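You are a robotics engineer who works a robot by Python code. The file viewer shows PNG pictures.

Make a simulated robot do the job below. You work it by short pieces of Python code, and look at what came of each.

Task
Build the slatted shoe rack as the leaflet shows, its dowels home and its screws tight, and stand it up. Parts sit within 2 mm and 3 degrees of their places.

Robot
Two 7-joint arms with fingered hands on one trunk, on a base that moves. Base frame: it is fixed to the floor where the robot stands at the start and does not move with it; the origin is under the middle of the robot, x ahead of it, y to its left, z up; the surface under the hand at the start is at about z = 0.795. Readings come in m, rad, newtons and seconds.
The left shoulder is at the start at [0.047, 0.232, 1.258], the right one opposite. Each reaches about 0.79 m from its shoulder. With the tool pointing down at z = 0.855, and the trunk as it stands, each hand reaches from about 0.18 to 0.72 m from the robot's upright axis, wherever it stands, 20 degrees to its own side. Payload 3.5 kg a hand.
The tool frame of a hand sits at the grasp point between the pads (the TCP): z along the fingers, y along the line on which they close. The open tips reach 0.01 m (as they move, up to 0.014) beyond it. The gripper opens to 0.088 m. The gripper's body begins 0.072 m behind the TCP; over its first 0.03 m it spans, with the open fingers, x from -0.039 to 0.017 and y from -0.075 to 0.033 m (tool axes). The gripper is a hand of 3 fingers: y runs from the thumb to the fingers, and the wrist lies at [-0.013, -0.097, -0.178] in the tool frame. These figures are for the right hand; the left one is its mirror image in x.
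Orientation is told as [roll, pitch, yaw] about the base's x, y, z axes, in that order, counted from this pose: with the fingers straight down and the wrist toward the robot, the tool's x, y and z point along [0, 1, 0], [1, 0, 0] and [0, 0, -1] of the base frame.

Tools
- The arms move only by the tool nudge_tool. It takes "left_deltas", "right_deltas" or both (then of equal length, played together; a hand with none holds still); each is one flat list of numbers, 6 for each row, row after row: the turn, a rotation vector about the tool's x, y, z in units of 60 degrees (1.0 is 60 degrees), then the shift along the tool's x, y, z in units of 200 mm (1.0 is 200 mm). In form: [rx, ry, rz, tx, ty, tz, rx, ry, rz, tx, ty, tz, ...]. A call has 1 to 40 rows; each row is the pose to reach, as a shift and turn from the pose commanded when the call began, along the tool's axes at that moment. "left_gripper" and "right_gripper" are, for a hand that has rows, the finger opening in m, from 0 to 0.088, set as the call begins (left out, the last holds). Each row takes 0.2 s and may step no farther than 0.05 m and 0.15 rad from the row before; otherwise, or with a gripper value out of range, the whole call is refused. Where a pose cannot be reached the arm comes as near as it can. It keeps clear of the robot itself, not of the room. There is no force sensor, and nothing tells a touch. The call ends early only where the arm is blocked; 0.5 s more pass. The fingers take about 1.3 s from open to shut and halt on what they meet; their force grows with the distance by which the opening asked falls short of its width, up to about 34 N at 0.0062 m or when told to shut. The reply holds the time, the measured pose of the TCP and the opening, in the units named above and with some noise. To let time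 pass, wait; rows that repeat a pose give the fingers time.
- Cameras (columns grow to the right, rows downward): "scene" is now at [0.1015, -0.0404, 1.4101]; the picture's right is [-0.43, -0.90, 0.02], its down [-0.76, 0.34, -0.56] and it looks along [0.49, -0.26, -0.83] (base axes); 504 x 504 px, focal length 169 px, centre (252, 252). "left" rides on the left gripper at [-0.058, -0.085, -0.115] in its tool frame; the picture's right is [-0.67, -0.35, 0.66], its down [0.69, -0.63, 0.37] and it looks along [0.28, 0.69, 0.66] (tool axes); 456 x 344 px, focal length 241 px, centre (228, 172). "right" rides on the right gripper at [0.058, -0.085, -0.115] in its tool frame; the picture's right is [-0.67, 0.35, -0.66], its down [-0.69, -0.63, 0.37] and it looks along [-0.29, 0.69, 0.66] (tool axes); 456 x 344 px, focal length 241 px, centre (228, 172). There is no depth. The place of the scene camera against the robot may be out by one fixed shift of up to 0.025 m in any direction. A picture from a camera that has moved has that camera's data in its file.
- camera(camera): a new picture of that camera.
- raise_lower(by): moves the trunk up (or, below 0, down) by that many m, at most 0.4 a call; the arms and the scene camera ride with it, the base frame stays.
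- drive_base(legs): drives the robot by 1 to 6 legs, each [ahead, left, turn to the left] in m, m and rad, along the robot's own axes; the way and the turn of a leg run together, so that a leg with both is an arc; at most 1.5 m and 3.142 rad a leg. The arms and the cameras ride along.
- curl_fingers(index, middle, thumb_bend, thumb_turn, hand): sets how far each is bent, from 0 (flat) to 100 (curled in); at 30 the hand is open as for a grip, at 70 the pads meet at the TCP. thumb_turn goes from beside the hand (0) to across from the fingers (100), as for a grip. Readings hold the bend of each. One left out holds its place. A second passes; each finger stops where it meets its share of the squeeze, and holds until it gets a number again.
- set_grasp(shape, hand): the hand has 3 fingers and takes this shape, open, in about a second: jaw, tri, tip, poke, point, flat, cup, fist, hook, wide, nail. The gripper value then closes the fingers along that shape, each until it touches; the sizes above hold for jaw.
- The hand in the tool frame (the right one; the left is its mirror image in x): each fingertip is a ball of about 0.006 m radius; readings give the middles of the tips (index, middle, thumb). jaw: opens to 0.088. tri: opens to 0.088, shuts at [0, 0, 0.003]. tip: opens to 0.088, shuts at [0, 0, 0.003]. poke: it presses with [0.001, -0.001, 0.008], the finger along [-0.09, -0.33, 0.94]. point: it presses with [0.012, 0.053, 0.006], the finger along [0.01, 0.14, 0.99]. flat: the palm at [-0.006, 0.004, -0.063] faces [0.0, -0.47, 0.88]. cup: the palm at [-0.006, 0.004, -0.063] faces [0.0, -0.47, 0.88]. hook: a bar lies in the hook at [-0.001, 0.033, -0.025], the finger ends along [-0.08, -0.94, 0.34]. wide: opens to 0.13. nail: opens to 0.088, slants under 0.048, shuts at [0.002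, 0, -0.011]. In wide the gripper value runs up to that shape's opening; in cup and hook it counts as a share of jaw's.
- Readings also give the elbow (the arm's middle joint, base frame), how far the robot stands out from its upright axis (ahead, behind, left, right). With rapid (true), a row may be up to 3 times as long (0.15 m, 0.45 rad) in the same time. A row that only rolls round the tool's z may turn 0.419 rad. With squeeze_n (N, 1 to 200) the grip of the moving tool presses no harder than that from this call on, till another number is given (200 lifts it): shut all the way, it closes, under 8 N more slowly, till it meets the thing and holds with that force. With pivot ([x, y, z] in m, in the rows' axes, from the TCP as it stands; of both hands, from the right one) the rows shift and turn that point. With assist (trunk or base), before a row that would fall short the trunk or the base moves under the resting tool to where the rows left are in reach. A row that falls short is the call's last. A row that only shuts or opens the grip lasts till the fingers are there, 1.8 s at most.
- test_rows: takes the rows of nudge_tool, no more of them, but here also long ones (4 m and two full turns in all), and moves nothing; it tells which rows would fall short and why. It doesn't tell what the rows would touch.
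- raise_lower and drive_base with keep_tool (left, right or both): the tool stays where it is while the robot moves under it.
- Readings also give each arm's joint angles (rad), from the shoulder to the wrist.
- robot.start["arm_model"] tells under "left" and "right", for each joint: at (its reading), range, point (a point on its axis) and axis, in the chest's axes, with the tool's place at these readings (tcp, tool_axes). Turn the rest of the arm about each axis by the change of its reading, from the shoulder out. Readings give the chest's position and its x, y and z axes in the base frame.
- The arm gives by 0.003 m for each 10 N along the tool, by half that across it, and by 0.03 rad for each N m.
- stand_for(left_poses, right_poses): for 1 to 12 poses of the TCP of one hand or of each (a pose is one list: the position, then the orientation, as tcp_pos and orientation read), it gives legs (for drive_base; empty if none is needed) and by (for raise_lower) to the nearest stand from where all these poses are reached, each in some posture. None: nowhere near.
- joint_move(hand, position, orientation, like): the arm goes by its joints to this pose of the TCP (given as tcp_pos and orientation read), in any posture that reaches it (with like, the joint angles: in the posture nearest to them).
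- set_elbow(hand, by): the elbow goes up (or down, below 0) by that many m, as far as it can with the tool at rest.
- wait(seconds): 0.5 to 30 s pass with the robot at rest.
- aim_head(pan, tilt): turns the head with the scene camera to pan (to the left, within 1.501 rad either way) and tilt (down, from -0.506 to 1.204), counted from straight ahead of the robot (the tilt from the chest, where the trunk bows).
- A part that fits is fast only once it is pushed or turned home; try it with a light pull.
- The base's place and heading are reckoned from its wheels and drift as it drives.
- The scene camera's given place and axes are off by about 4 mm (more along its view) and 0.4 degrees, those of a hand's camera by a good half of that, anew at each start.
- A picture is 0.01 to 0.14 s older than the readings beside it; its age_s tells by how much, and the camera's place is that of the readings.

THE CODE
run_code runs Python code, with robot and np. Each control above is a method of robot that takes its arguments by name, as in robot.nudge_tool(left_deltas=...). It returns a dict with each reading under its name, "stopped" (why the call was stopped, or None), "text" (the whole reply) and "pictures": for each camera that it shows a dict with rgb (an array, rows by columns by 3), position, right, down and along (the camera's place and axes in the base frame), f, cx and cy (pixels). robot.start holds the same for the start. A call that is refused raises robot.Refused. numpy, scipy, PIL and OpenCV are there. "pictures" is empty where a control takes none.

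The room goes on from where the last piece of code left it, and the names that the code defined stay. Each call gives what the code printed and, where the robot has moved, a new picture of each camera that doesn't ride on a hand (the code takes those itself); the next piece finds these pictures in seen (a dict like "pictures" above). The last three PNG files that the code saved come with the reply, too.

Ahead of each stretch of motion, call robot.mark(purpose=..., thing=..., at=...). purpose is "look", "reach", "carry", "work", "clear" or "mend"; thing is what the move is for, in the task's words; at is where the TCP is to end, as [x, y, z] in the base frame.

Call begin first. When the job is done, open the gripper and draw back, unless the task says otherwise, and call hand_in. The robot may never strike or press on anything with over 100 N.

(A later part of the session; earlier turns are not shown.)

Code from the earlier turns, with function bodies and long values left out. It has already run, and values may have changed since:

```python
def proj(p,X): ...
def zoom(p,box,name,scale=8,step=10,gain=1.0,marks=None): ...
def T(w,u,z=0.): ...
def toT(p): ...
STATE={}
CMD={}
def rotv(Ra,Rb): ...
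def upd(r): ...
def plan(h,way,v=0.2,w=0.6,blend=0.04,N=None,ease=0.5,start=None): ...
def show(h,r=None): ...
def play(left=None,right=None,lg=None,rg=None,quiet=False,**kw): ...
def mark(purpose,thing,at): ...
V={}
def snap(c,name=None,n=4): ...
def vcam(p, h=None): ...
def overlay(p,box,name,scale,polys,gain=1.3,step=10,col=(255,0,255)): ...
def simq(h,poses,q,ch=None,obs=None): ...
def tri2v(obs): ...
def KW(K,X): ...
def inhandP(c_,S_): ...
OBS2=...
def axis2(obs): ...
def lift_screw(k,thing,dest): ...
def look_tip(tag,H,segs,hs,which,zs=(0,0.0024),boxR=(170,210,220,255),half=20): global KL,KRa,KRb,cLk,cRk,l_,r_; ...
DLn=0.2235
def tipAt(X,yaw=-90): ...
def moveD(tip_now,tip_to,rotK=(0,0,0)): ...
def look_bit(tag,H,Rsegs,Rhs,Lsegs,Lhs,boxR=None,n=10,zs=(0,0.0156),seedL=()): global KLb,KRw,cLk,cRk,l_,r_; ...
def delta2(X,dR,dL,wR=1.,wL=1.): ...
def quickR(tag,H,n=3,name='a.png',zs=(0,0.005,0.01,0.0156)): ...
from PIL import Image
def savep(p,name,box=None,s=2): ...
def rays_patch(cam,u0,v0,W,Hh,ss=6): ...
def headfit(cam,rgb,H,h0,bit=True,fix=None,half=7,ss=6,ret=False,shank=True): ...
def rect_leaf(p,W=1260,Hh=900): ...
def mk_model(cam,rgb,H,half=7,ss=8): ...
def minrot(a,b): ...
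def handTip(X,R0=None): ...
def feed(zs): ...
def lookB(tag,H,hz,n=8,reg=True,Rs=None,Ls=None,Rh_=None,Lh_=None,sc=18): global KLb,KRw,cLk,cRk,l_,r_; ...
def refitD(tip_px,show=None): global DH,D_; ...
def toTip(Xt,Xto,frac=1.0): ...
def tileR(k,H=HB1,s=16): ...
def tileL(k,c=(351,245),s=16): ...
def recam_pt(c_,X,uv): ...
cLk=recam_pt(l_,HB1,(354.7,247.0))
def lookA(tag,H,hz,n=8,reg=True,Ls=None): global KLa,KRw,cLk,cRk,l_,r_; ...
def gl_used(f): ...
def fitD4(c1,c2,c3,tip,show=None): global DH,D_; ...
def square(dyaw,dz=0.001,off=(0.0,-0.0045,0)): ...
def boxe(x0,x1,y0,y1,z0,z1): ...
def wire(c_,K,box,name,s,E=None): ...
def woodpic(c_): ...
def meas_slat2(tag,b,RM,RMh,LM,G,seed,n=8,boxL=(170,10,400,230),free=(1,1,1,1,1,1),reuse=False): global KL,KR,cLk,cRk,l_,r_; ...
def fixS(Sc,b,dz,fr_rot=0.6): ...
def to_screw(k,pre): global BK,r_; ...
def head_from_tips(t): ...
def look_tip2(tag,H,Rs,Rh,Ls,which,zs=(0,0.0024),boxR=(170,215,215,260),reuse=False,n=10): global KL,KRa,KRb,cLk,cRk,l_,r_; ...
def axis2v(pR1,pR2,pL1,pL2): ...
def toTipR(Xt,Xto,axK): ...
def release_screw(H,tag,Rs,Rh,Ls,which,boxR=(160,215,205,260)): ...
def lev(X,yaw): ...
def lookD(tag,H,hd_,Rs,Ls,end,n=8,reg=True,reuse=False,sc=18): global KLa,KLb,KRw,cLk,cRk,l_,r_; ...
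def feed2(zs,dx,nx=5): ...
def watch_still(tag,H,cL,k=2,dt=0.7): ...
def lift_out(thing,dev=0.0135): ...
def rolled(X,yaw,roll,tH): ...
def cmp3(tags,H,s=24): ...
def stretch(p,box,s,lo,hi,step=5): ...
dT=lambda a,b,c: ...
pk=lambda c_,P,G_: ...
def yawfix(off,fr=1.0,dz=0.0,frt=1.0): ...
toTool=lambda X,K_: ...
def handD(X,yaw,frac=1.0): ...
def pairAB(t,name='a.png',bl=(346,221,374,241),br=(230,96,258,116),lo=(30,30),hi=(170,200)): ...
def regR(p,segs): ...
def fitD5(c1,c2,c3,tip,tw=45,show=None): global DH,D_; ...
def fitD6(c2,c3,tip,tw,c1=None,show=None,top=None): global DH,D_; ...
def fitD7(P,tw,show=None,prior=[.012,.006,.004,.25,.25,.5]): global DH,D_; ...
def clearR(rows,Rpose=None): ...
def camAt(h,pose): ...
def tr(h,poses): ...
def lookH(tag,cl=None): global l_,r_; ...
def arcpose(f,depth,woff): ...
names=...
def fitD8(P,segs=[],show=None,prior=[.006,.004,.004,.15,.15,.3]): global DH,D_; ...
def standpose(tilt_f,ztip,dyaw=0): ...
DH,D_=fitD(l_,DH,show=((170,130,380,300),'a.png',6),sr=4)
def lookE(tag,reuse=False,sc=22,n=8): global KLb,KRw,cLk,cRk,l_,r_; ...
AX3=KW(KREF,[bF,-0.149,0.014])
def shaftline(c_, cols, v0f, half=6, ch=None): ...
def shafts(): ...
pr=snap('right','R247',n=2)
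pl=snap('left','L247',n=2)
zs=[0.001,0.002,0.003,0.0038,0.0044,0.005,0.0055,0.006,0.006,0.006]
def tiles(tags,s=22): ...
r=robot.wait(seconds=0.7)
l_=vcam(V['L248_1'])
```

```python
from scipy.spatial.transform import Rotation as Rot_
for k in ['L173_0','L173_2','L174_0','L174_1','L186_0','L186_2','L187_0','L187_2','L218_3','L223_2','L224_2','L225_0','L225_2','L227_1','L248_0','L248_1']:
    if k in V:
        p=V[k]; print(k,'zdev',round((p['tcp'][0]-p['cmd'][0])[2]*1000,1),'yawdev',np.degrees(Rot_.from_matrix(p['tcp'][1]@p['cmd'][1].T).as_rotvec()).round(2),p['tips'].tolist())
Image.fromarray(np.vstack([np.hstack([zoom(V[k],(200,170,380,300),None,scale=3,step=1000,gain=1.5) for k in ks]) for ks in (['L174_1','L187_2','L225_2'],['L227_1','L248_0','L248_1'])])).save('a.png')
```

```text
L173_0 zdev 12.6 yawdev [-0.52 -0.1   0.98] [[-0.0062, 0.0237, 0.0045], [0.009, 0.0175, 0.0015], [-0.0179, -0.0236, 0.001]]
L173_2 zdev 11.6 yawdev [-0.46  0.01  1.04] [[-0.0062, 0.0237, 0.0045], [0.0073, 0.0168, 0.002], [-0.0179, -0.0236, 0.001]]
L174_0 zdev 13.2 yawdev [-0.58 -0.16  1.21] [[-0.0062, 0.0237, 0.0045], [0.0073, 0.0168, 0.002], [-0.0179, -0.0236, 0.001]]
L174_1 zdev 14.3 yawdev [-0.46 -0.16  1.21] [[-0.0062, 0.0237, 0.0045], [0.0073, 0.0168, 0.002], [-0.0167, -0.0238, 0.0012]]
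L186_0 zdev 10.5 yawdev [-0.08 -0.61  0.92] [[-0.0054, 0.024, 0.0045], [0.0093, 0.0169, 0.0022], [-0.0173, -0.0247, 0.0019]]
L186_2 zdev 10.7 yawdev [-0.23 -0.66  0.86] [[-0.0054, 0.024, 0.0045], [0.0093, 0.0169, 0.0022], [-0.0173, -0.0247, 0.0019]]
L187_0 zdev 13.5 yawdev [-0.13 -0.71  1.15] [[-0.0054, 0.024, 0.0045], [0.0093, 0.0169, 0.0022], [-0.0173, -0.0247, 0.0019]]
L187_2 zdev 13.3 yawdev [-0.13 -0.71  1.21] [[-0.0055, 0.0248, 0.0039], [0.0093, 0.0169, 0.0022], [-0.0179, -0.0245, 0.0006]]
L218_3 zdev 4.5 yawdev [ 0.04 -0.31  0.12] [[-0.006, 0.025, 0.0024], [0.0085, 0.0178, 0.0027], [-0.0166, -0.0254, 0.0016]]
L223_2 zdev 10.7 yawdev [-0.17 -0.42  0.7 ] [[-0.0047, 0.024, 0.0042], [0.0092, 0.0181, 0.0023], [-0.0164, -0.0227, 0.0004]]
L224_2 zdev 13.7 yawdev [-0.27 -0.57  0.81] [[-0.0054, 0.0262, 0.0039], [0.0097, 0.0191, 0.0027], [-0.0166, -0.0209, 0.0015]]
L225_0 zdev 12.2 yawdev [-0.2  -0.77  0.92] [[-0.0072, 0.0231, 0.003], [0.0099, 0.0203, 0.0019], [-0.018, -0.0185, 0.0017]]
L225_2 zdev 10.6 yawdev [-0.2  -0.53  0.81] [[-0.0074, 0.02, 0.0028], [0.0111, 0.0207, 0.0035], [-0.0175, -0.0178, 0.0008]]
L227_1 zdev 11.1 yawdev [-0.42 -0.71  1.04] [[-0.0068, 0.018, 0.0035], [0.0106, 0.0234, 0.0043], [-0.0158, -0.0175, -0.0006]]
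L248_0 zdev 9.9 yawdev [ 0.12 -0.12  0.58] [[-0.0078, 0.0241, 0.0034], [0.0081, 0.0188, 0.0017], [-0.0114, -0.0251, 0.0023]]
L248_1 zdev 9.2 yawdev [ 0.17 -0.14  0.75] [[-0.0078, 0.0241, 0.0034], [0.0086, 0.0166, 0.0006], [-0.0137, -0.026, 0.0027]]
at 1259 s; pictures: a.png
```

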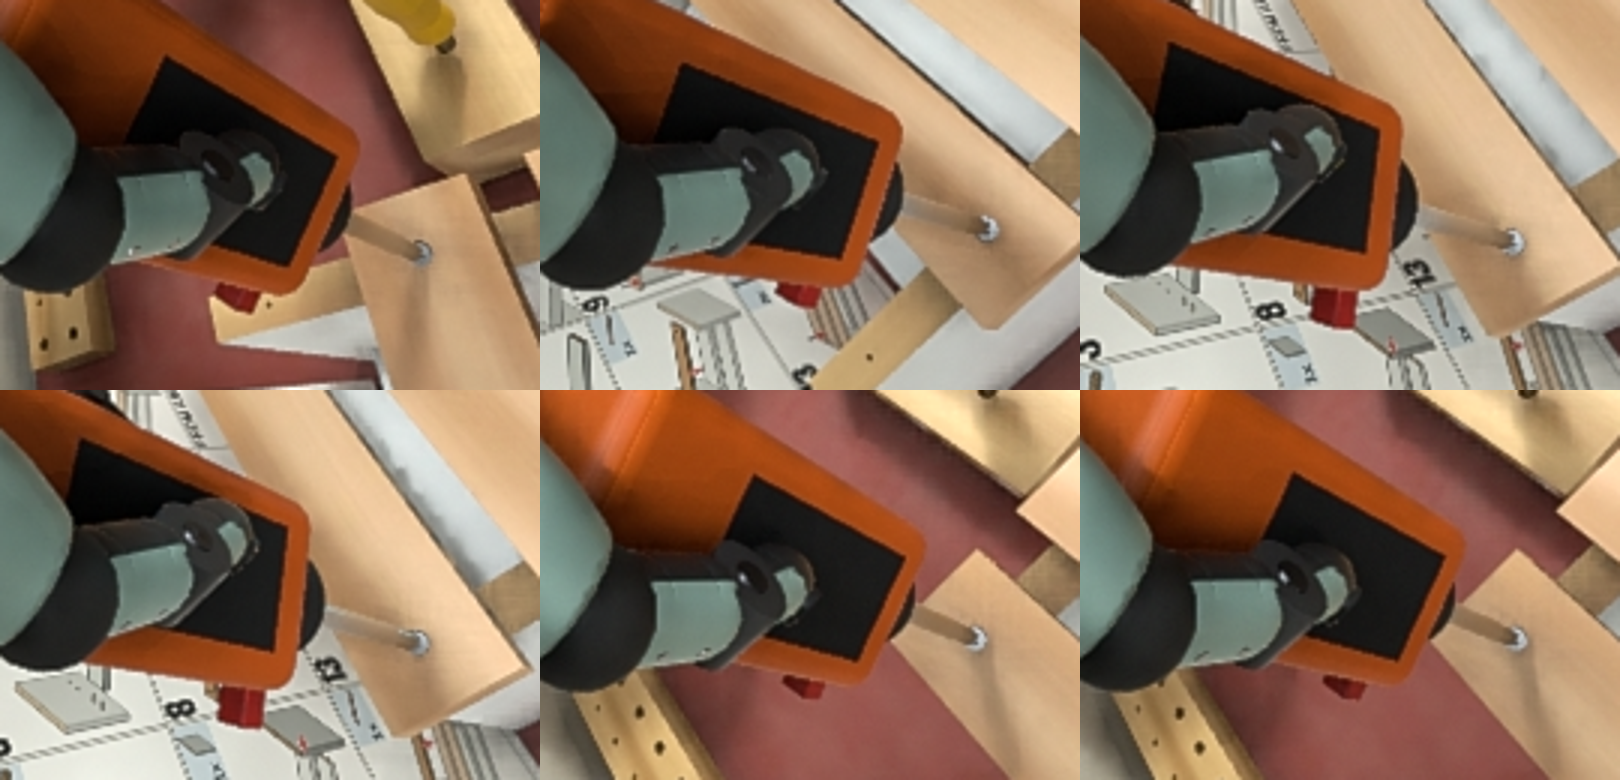

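```python
zs=[0.0015,0.003,0.004,0.004,0.004]
play(left=feed2(zs,0.0),squeeze_n=23)
snap('right','R249_0',n=2); snap('left','L249_0',n=2); print(STATE['left_fingertips'])
r=robot.wait(seconds=0.5); upd(r); show('left'); snap('right','R249_1',n=2); snap('left','L249_1',n=2); print(STATE['left_fingertips'])
tiles(['248_1','249_0','249_1']); zoom(V['L249_1'],(200,170,380,300),'b.png',scale=4,step=20,gain=1.5)
```

```text
left t=1260.1 T [ 0.4968 -0.1711  1.1519] rpy [  0.7  -0.3 -98.9] dev mm [-1.2  0.5 11.6] deg [-0.11 -0.26  1.09] grip 0.034 elb [0.31 0.12 1.31] q [ 2.2   0.65 -1.59  1.23 -0.9   1.42  1.74] 
[[-0.0045, 0.0242, 0.0034], [0.0086, 0.0166, 0.0006], [-0.0183, -0.0252, 0.0013]]
left t=1260.7 T [ 0.4967 -0.1711  1.1518] rpy [  0.8  -0.3 -99. ] dev mm [-1.3  0.4 11.5] deg [-0.12 -0.32  0.98] grip 0.034 elb [0.31 0.12 1.31] q [ 2.2   0.65 -1.59  1.23 -0.9   1.42  1.74] 
[[-0.0045, 0.0242, 0.0034], [0.0086, 0.0166, 0.0006], [-0.0183, -0.0252, 0.0013]]
at 1261 s; pictures: scene, a.png, b.png
```

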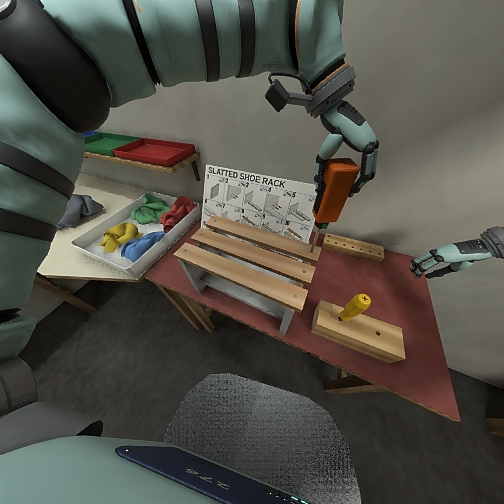

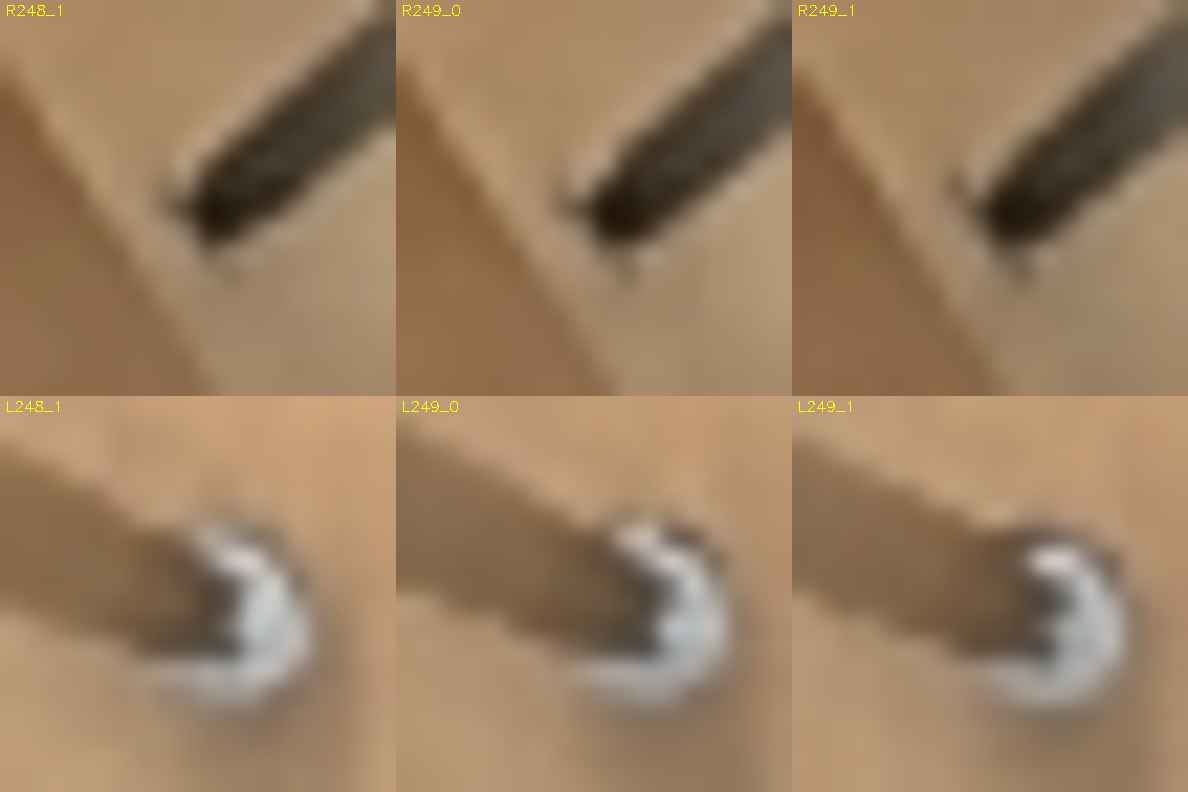

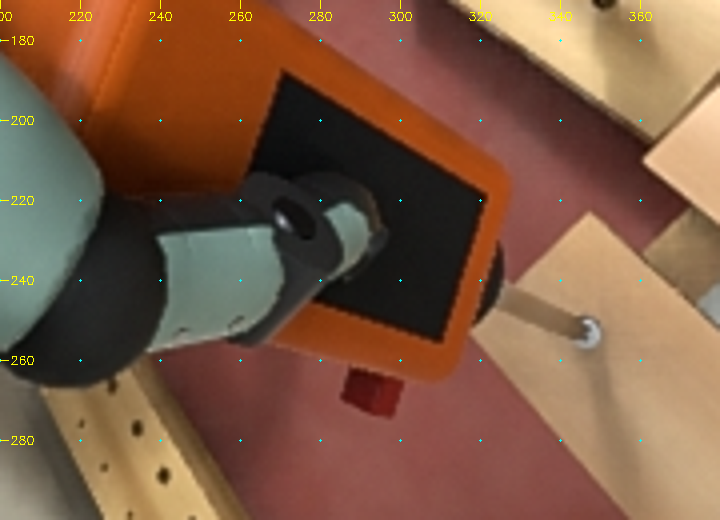

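```python
snap('right','R249_2',n=3); snap('left','L249_2',n=3)
r=robot.wait(seconds=0.7); upd(r); show('left'); snap('right','R249_3',n=3); snap('left','L249_3',n=3); print(STATE['left_fingertips'])
tiles(['249_0','249_1','249_2','249_3'],s=20)
```

```text
left t=1261.4 T [ 0.4966 -0.1709  1.1516] rpy [  0.8  -0.5 -99. ] dev mm [-1.5  0.7 11.3] deg [-0.24 -0.3   0.98] grip 0.034 elb [0.31 0.12 1.31] q [ 2.2   0.65 -1.59  1.23 -0.9   1.42  1.74] 
[[-0.0045, 0.0242, 0.0034], [0.0086, 0.0166, 0.0006], [-0.0175, -0.0241, 0.0003]]
at 1261 s; pictures: scene, a.png
```

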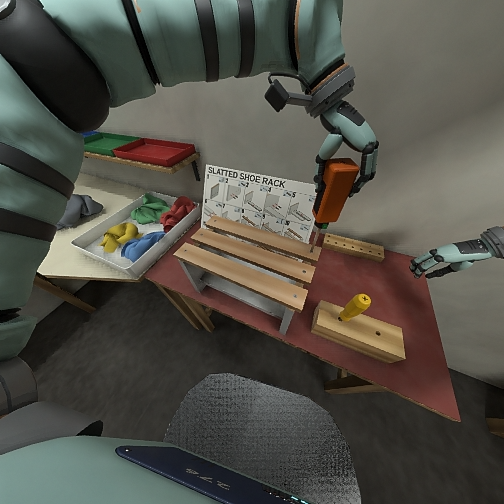

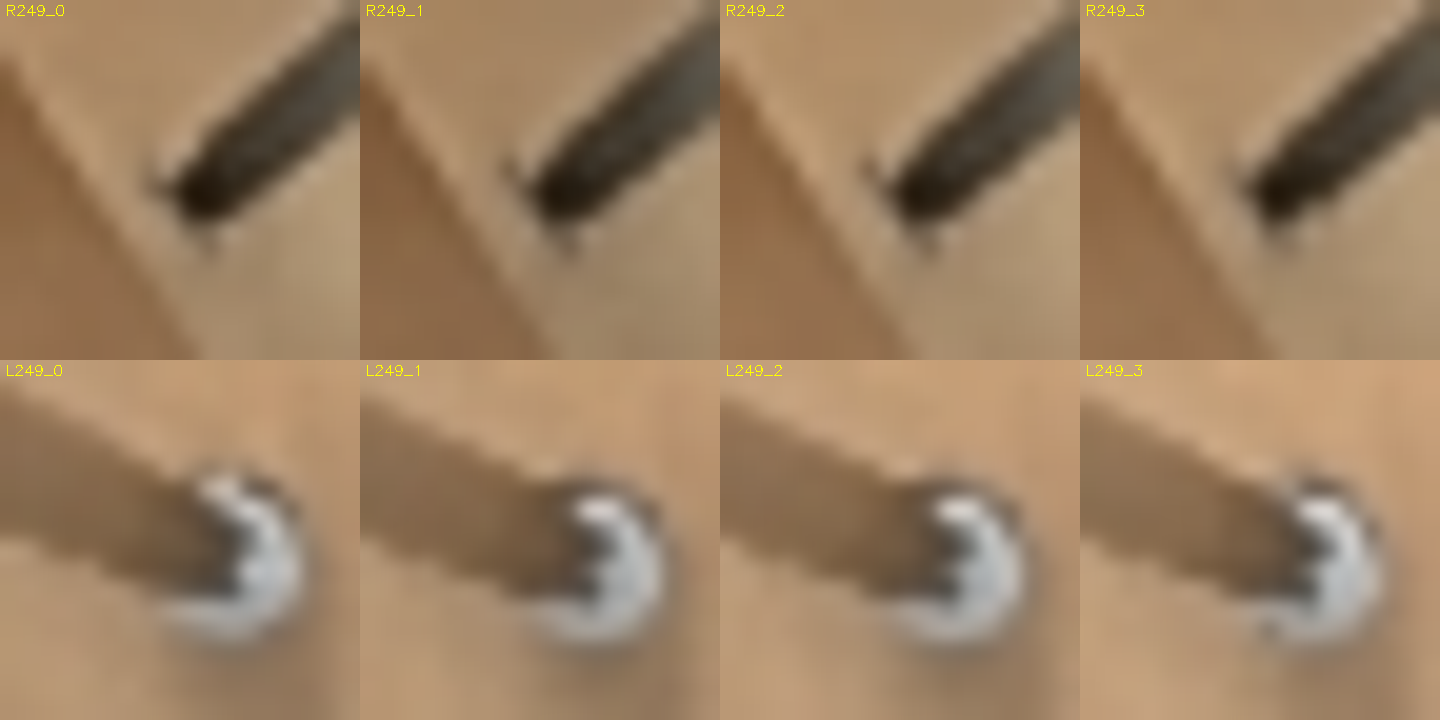

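```python
lift_out('last screw',dev=0.0115)
pl=snap('left','L250',n=8); pr=snap('right','R250',n=8); l_=vcam(pl); r_=vcam(pr)
overlay(l_,(200,150,420,320),'b.png',6,[],step=10)
zoom(r_,(240,0,340,85),'a.png',scale=12,step=10,gain=1.15)
```

```text
left t=1262.5 T [ 0.4984 -0.1712  1.1533] rpy [  0.5  -0.1 -99.8] dev mm [0.4 0.4 1.5] deg [ 0.16 -0.02  0.23] grip 0.0324 elb [0.31 0.12 1.31] q [ 2.2   0.65 -1.59  1.22 -0.91  1.45  1.73] 
left t=1264.6 T [ 0.4973 -0.1715  1.1841] rpy [   0.5   -0.1 -100.2] dev mm [-0.8  0.1 -0.7] deg [ 0.16 -0.02 -0.23] grip 0.0351 elb [0.3  0.11 1.32] q [ 2.25  0.63 -1.58  1.14 -0.91  1.54  1.69] 
[[-0.0065, 0.0246, 0.0041], [0.0071, 0.0204, 0.003], [-0.0079, -0.0267, 0.0035]]
at 1265 s; pictures: scene, b.png, a.png
```

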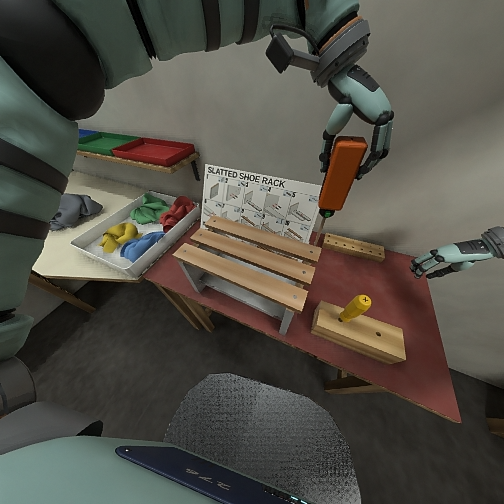

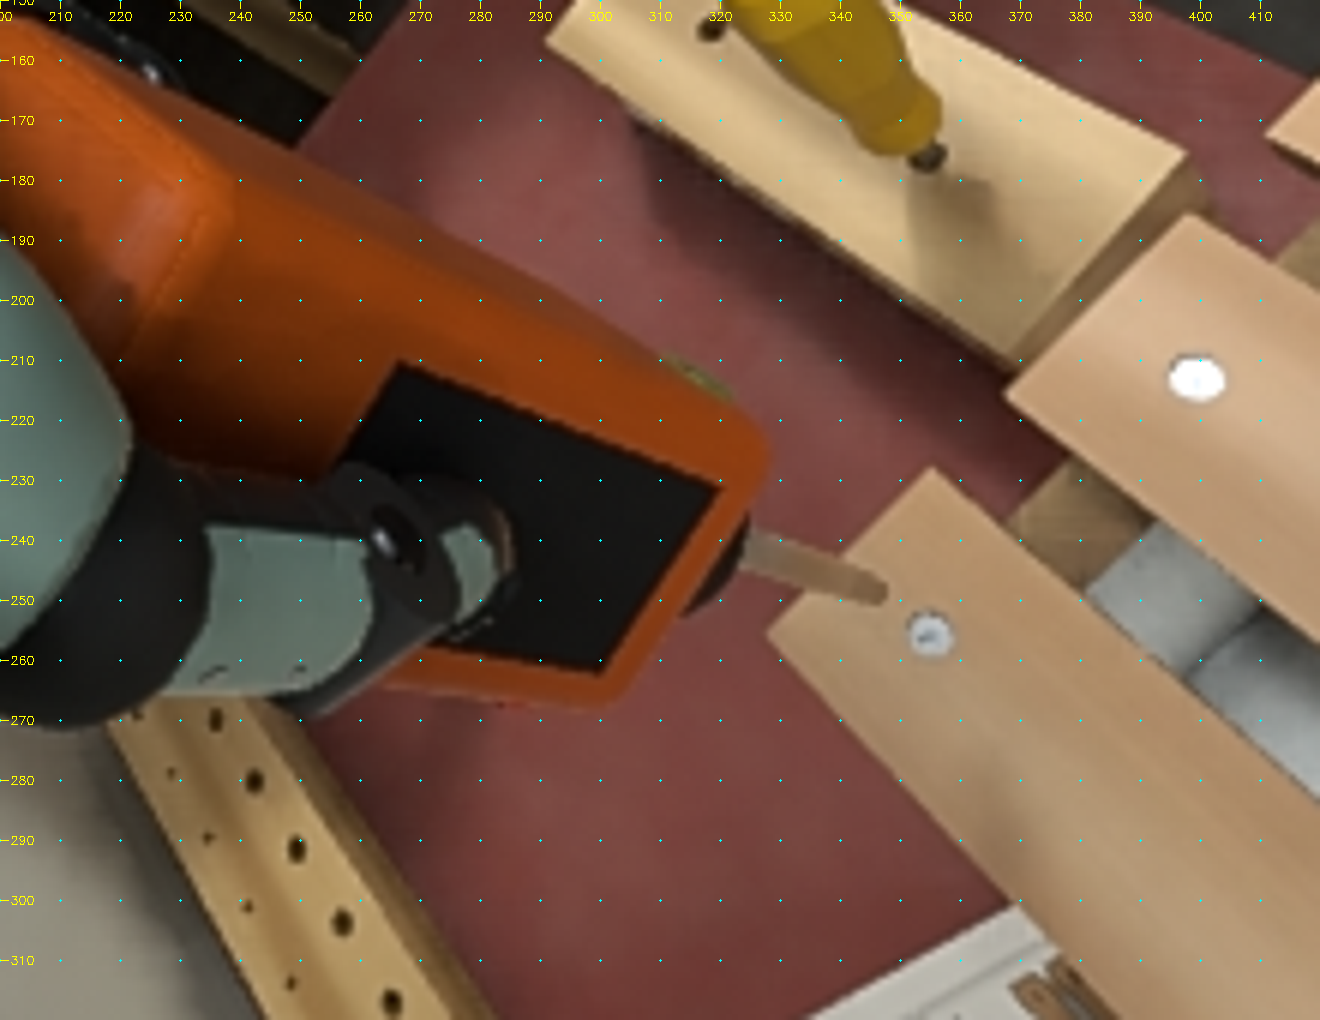

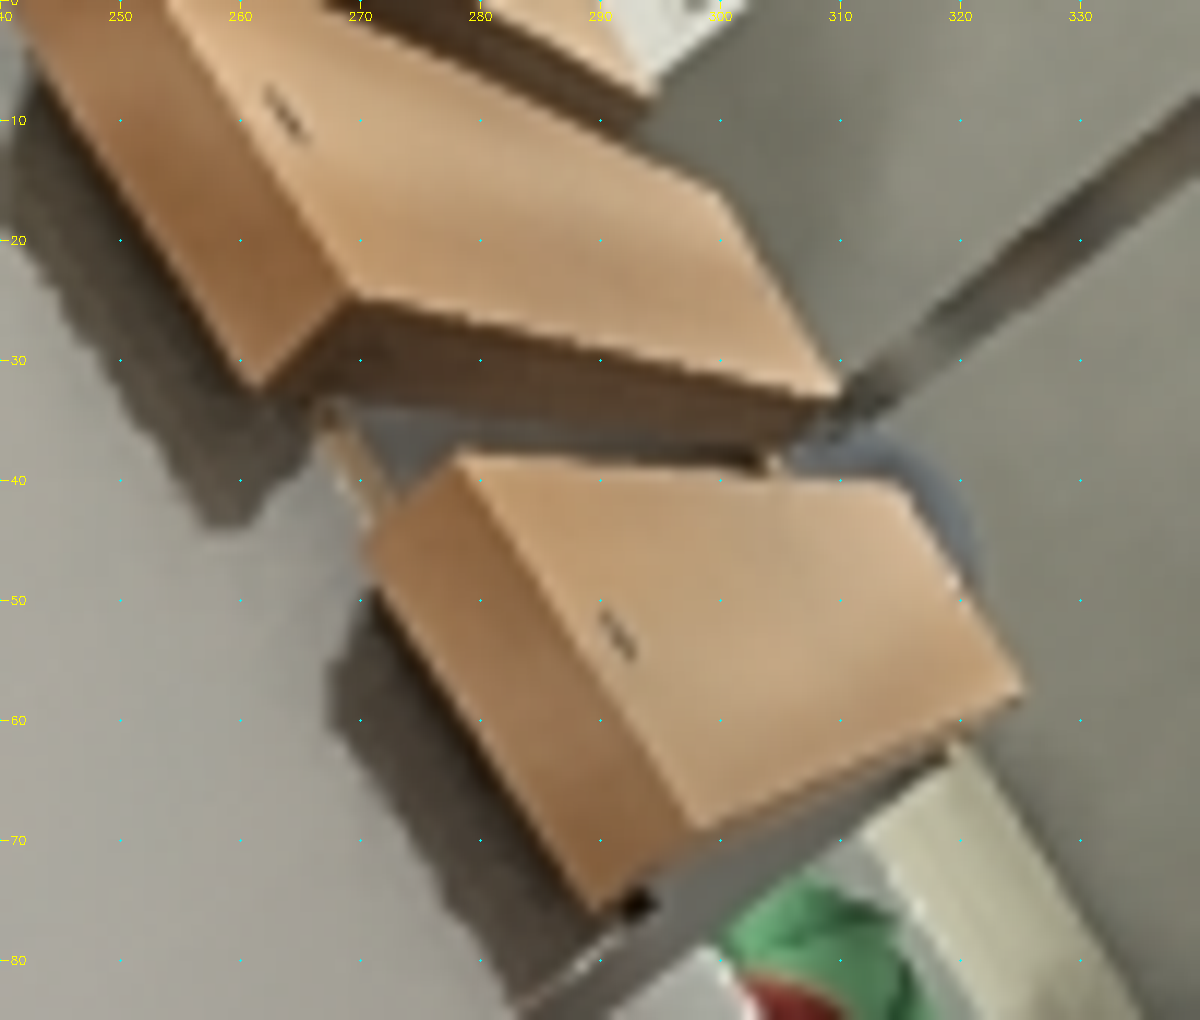

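```python
fitD7({'c1':(266.5,210.3),'c2':(319.8,231.3),'c3':(299.8,262.5),'tip':(348,249)},20,show='a.png')
tw=np.degrees(np.arctan2(-DH[1][1,0],DH[1][0,0])); yh=-89-tw; print('hand yaw',yh)
HD2=T(0.4003,-0.3697,0.859)
way=[handD(T(0.46,-0.275,1.018),-104),handD(T(0.418,-0.352,0.96),-107),handD(HD2+[0,0,0.05],yh),handD(HD2+[0,0,0.02],yh)]
rows=plan('left',way,N=16,blend=0.03)
for r in rows: print(toT(r[0]+r[1]@(DH[0]-DH[1][:,2]*DLn)).round(3),end=' ')
print(); print(clearR(rows)); print(simq('left',rows+[handD(HD2-[0,0,0.06],yh)],STATE['left_joint angles'],obs=OBS2))
print(robot.test_rows(left_deltas=tr('left',rows+[handD(HD2-[0,0,0.06],yh)]))['text'][:200])
```

```text
fit T [ 0.4972 -0.1694  1.2238] d mm [-0.   0.1  0.2] deg [-0.02 -0.01 -0.01] sd [0.75 1.4  1.95 0.27 0.21 1.23] |  | pts [[-0.4, 0.0], [0.3, 0.4], [0.3, -1.2], [-0.3, 0.1]]
top in tool [-0.     -0.002  -0.0397] axis in tool [-0.039  0.011  0.999] twist 16.4 axis T [0.032 0.007 0.999] tip T [ 0.4901 -0.1711  1.0004]
tips in driver frame [[-0.0119, -0.0237, -0.0443], [0.0023, -0.0235, -0.0426], [0.0012, 0.0259, -0.0432]]
hand yaw -105.39470575099763
[ 0.49  -0.174  1.002] [ 0.487 -0.183  1.003] [ 0.483 -0.197  1.005] [ 0.477 -0.217  1.009] [ 0.47  -0.24   1.012] [ 0.463 -0.263  1.014] [ 0.454 -0.285  1.009] [ 0.444 -0.304  0.996] [ 0.434 -0.322  0.982] [ 0.424 -0.34   0.968] [ 0.415 -0.354  0.949] [ 0.407 -0.363  0.928] [ 0.402 -0.368  0.907] [ 0.4   -0.37   0.891] [ 0.4   -0.37   0.882] [ 0.4   -0.37   0.879] 
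(np.float64(0.106), np.float64(0.035))
(array([ 2.1281,  0.1292, -1.6438,  1.2973, -0.9176,  0.8287,  2.1487]), {'e': 0.0, 'm': 0.531, 'yellow': 0.035, 'A': 0.236, 'B': 0.145, 'leaf': 0.209, 'body': 0.168}, array([ 0.34, -0.02,  1.24]))
every row is in reach
left fingertips at the last pose, as now bent (base frame): [[0.257, -0.489, 0.978], [0.271, -0.494, 0.98], [0.283, -0.445, 0.98]]
at 1265 s; pictures: scene, a.png
```

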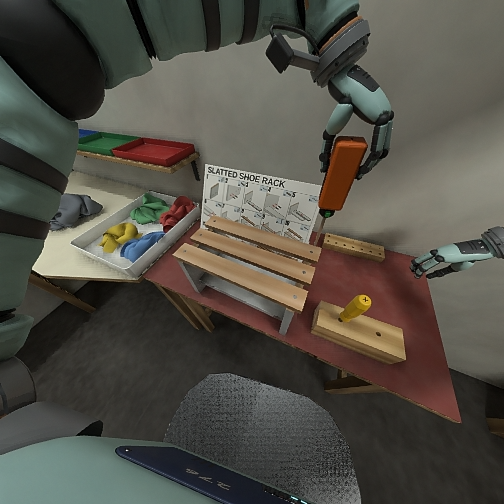

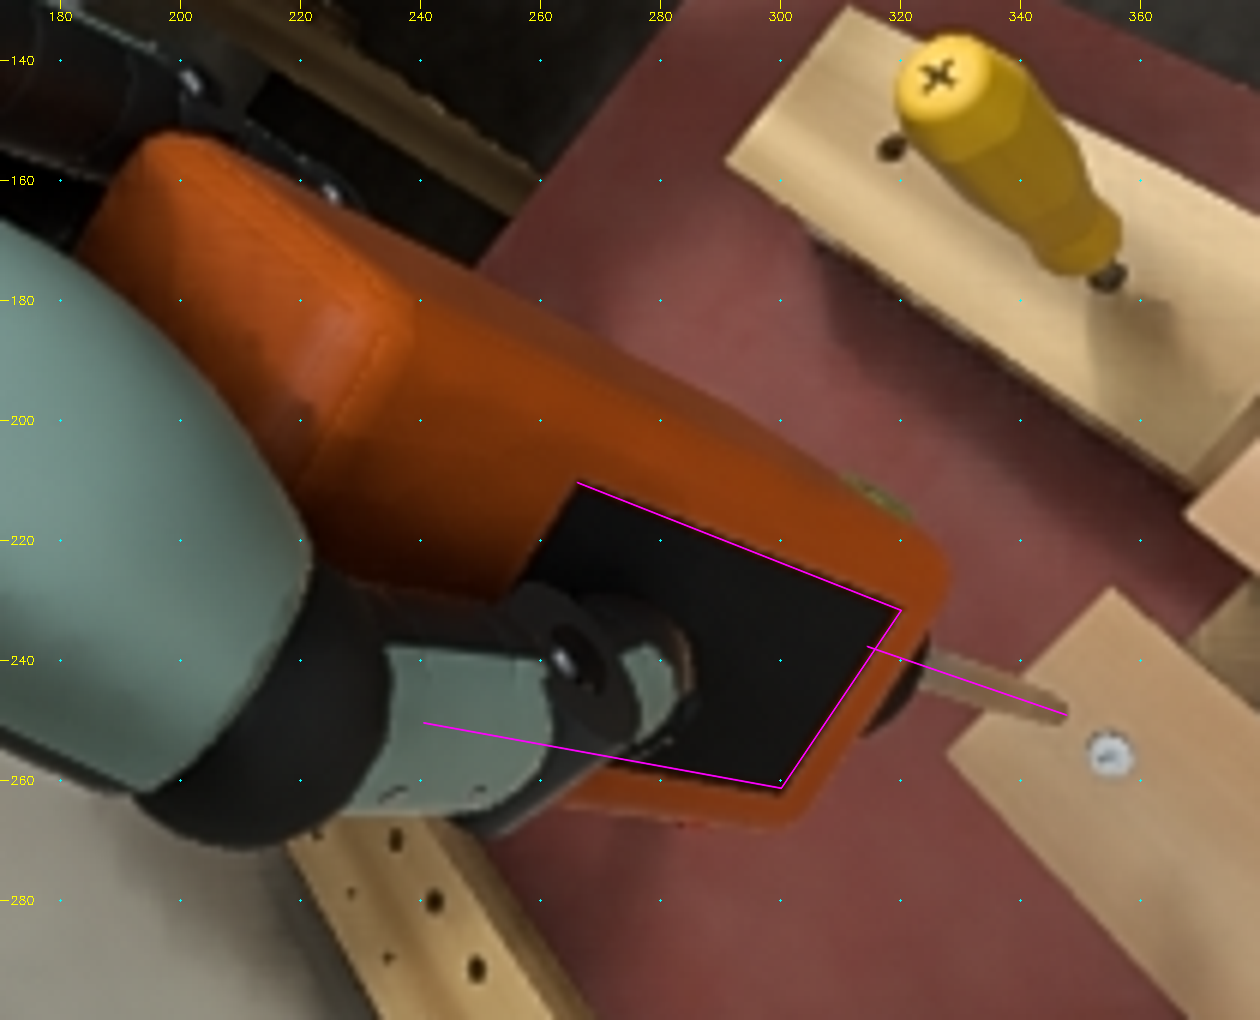

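```python
mark('carry','driver back to its block',handD(HD2-[0,0,0.06],yh)[0])
play(left=rows)
Xh=T(0.4007,-0.3693,0.867); lookH('251')
```

```text
left t=1268.7 T [ 0.4016 -0.3719  1.0622] rpy [   2.1    0.6 -105.8] dev mm [ 0.2 -0.3 -0.6] deg [ 0.    0.14 -0.46] grip 0.0351 elb [ 0.32 -0.02  1.28] q [ 2.24  0.2  -1.56  1.26 -0.89  1.    2.11] 
[[-0.0065, 0.0246, 0.0041], [0.0076, 0.0214, 0.0032], [-0.0079, -0.0267, 0.0035]]
at 1269 s; pictures: scene, a.png, b.png
```

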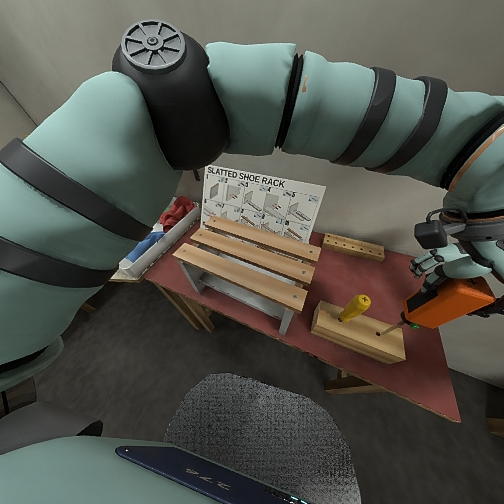

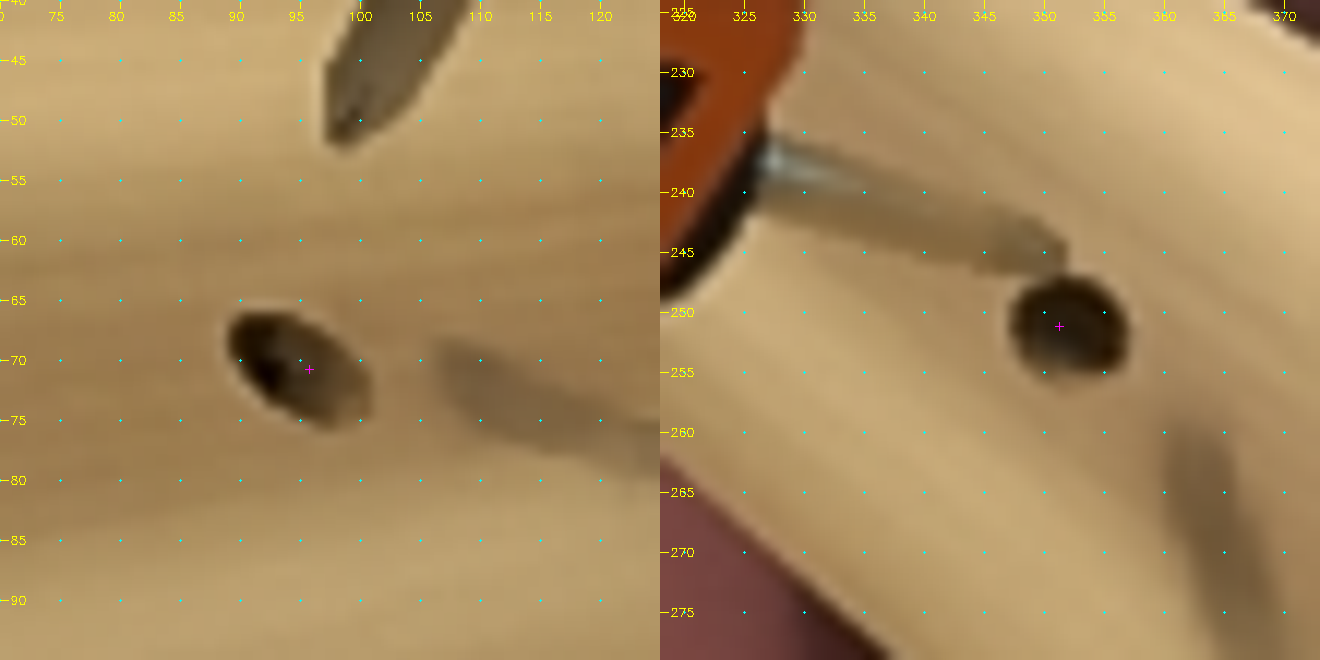

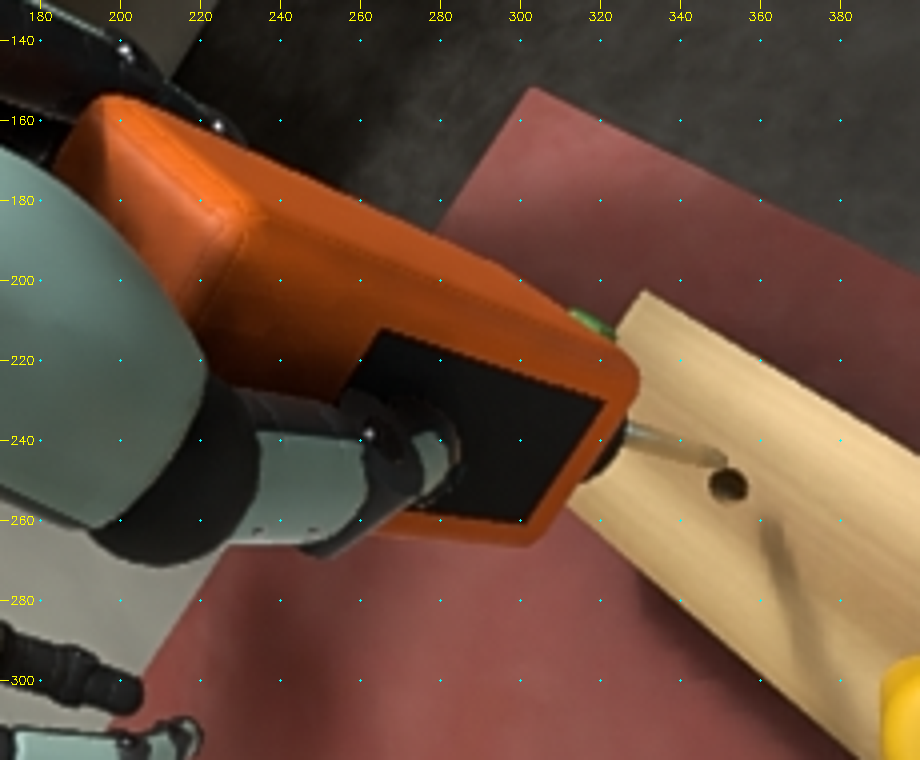

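```python
fitD7({'c1':(265,211.8),'c2':(321,230.3),'c3':(301.6,261),'tip':(351.8,245.4)},15)
Xt,e=tri2v([(l_,(351.8,245.4)),(r_,(98.3,52.3))]); print('tip',toT(Xt).round(4),e)
Xh,e=tri2v([(l_,(352.1,251.3)),(r_,(95.1,70.9))]); print('hole',toT(Xh).round(4),e)
print(toT(Xh-Xt)*1000)
```

```text
fit T [ 0.4026 -0.37    1.1019] d mm [ 0. -0. -0.] deg [0.   0.   0.01] sd [0.69 1.3  1.83 0.26 0.19 1.02] |  | pts [[-0.3, 0.1], [0.4, 0.2], [0.2, -0.7], [-0.3, 0.1]]
top in tool [ 0.0019 -0.0025 -0.0396] axis in tool [-0.074  0.015  0.997] twist 16.3 axis T [ 0.037 -0.006  0.999] tip T [ 0.3943 -0.3688  0.8785]
tips in driver frame [[-0.0123, -0.024, -0.0446], [0.002, -0.0248, -0.0426], [0.0007, 0.0257, -0.0433]]
tip [ 0.3936 -0.3673  0.8827] [[0.0, -0.0], [0.0, 0.0]]
hole [ 0.4002 -0.3689  0.8659] [[0.0, -0.2], [0.2, 0.1]]
[  6.6685  -1.6065 -16.727 ]
at 1269 s; pictures: none, as the robot has not moved
```

```python
p_,R_=CMD['left']; d=Xh-Xt; dxy=d*[1,1,0]
rows=[(p_+dxy*0.5-[0,0,0.003],R_),(p_+dxy*0.92-[0,0,0.007],R_),(p_+dxy-[0,0,0.011],R_),(p_+dxy-[0,0,0.015],R_),(p_+dxy-[0,0,0.019],R_),(p_+dxy-[0,0,0.022],R_)]
play(left=rows); lookH('252')
```

```text
left t=1270.3 T [ 0.4077 -0.373   1.0405] rpy [   1.9    0.6 -105.3] dev mm [-0.4  0.2 -0.3] deg [0.05 0.3  0.12] grip 0.0351 elb [ 0.33 -0.02  1.27] q [ 2.21  0.17 -1.58  1.25 -0.9   0.97  2.11] 
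[[-0.0065, 0.0246, 0.0041], [0.0076, 0.0214, 0.0032], [-0.0079, -0.0267, 0.0035]]
at 1270 s; pictures: scene, a.png, b.png
```

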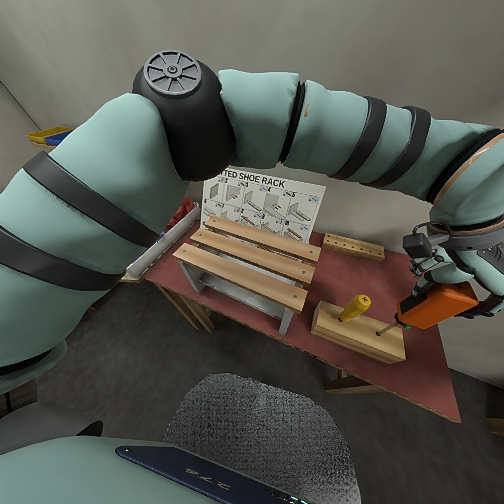

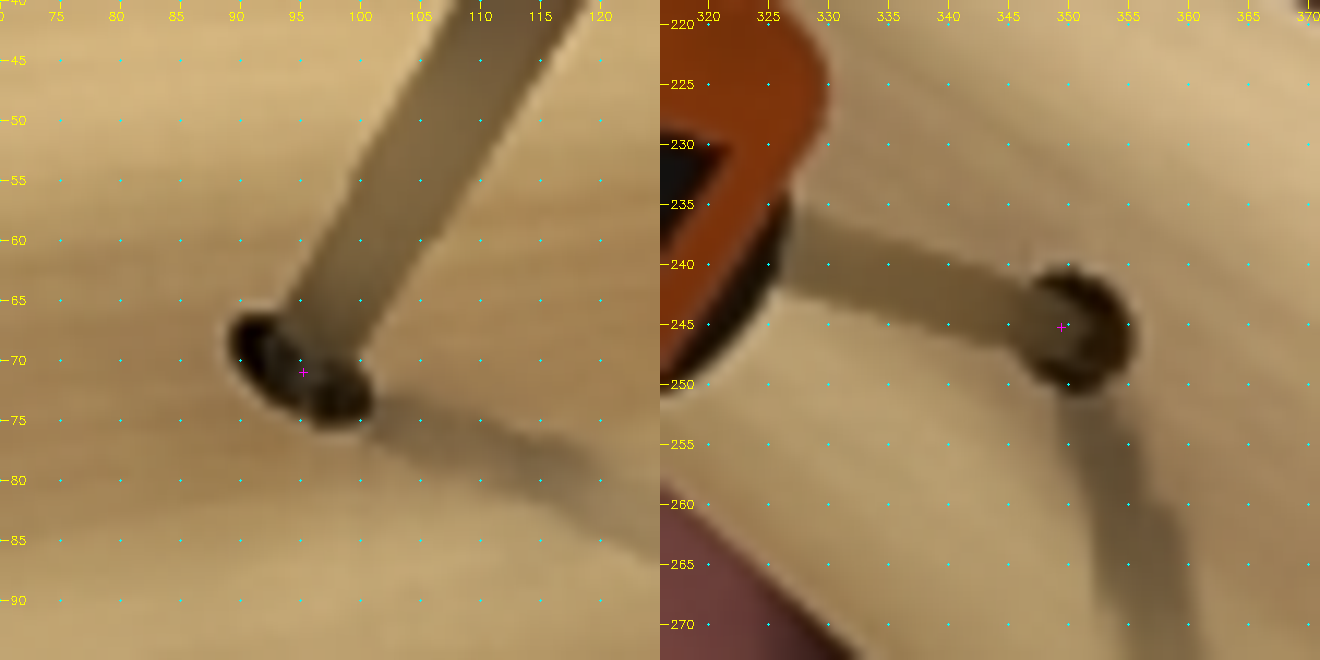

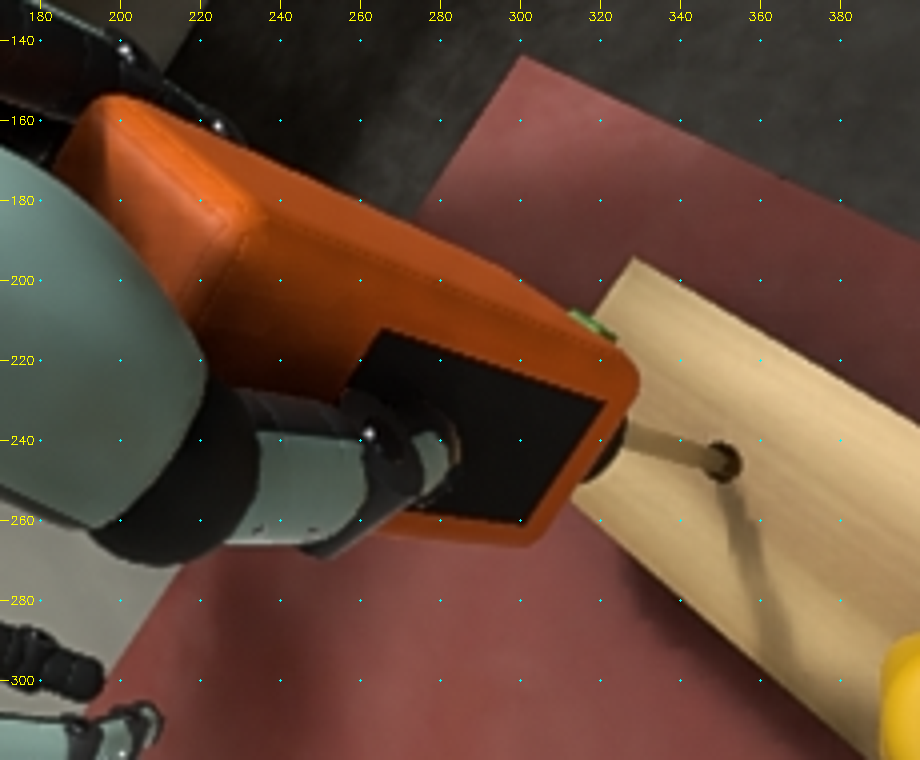

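```python
p_,R_=CMD['left']
rows=plan('left',[(p_+dT(-0.003,0,-0.02),R_),(p_+dT(-0.0062,0.0005,-0.0555),R_)],N=8)
play(left=rows); lookH('253')
fitD8({'c1':tuple(proj(l_,KW(inhandP(l_,DH),names['c1'])))})
Image.fromarray(np.hstack([np.clip(np.asarray(l_['rgb'])*1.3,0,255).astype(np.uint8),np.asarray(r_['rgb']).astype(np.uint8)])).resize((1824,688),Image.BICUBIC).save('a.png')
Image.fromarray(np.hstack([zoom(V[k],(60,10,160,90),None,scale=6,step=10,gain=1.1) for k in ('R236','R253')])).save('c.png')
```

```text
left t=1272.2 T [ 0.4011 -0.3719  0.9845] rpy [   1.9    0.6 -105.3] dev mm [-0.9  0.8 -0.8] deg [0.05 0.3  0.12] grip 0.0351 elb [ 0.33 -0.02  1.24] q [ 2.13  0.14 -1.64  1.31 -0.92  0.83  2.16] 
[[-0.0065, 0.0246, 0.0041], [0.0076, 0.0214, 0.0032], [-0.0079, -0.0267, 0.0035]]
fit T [ 0.4021 -0.3699  1.0242] d mm [0. 0. 0.] deg [0. 0. 0.] sd [2.84 2.21 2.5  4.46 4.31 7.54] |  | pts [[0.0, 0.0]]
top in tool [ 0.0019 -0.0025 -0.0396] axis in tool [-0.074  0.015  0.997] twist 16.3 axis T [ 0.039 -0.005  0.999] tip T [ 0.3933 -0.3689  0.8008] top T [ 0.4021 -0.3699  1.0242]
tips in driver frame [[-0.0123, -0.024, -0.0446], [0.002, -0.0248, -0.0426], [0.0007, 0.0257, -0.0433]]
at 1272 s; pictures: scene, b.png, a.png, c.png
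```

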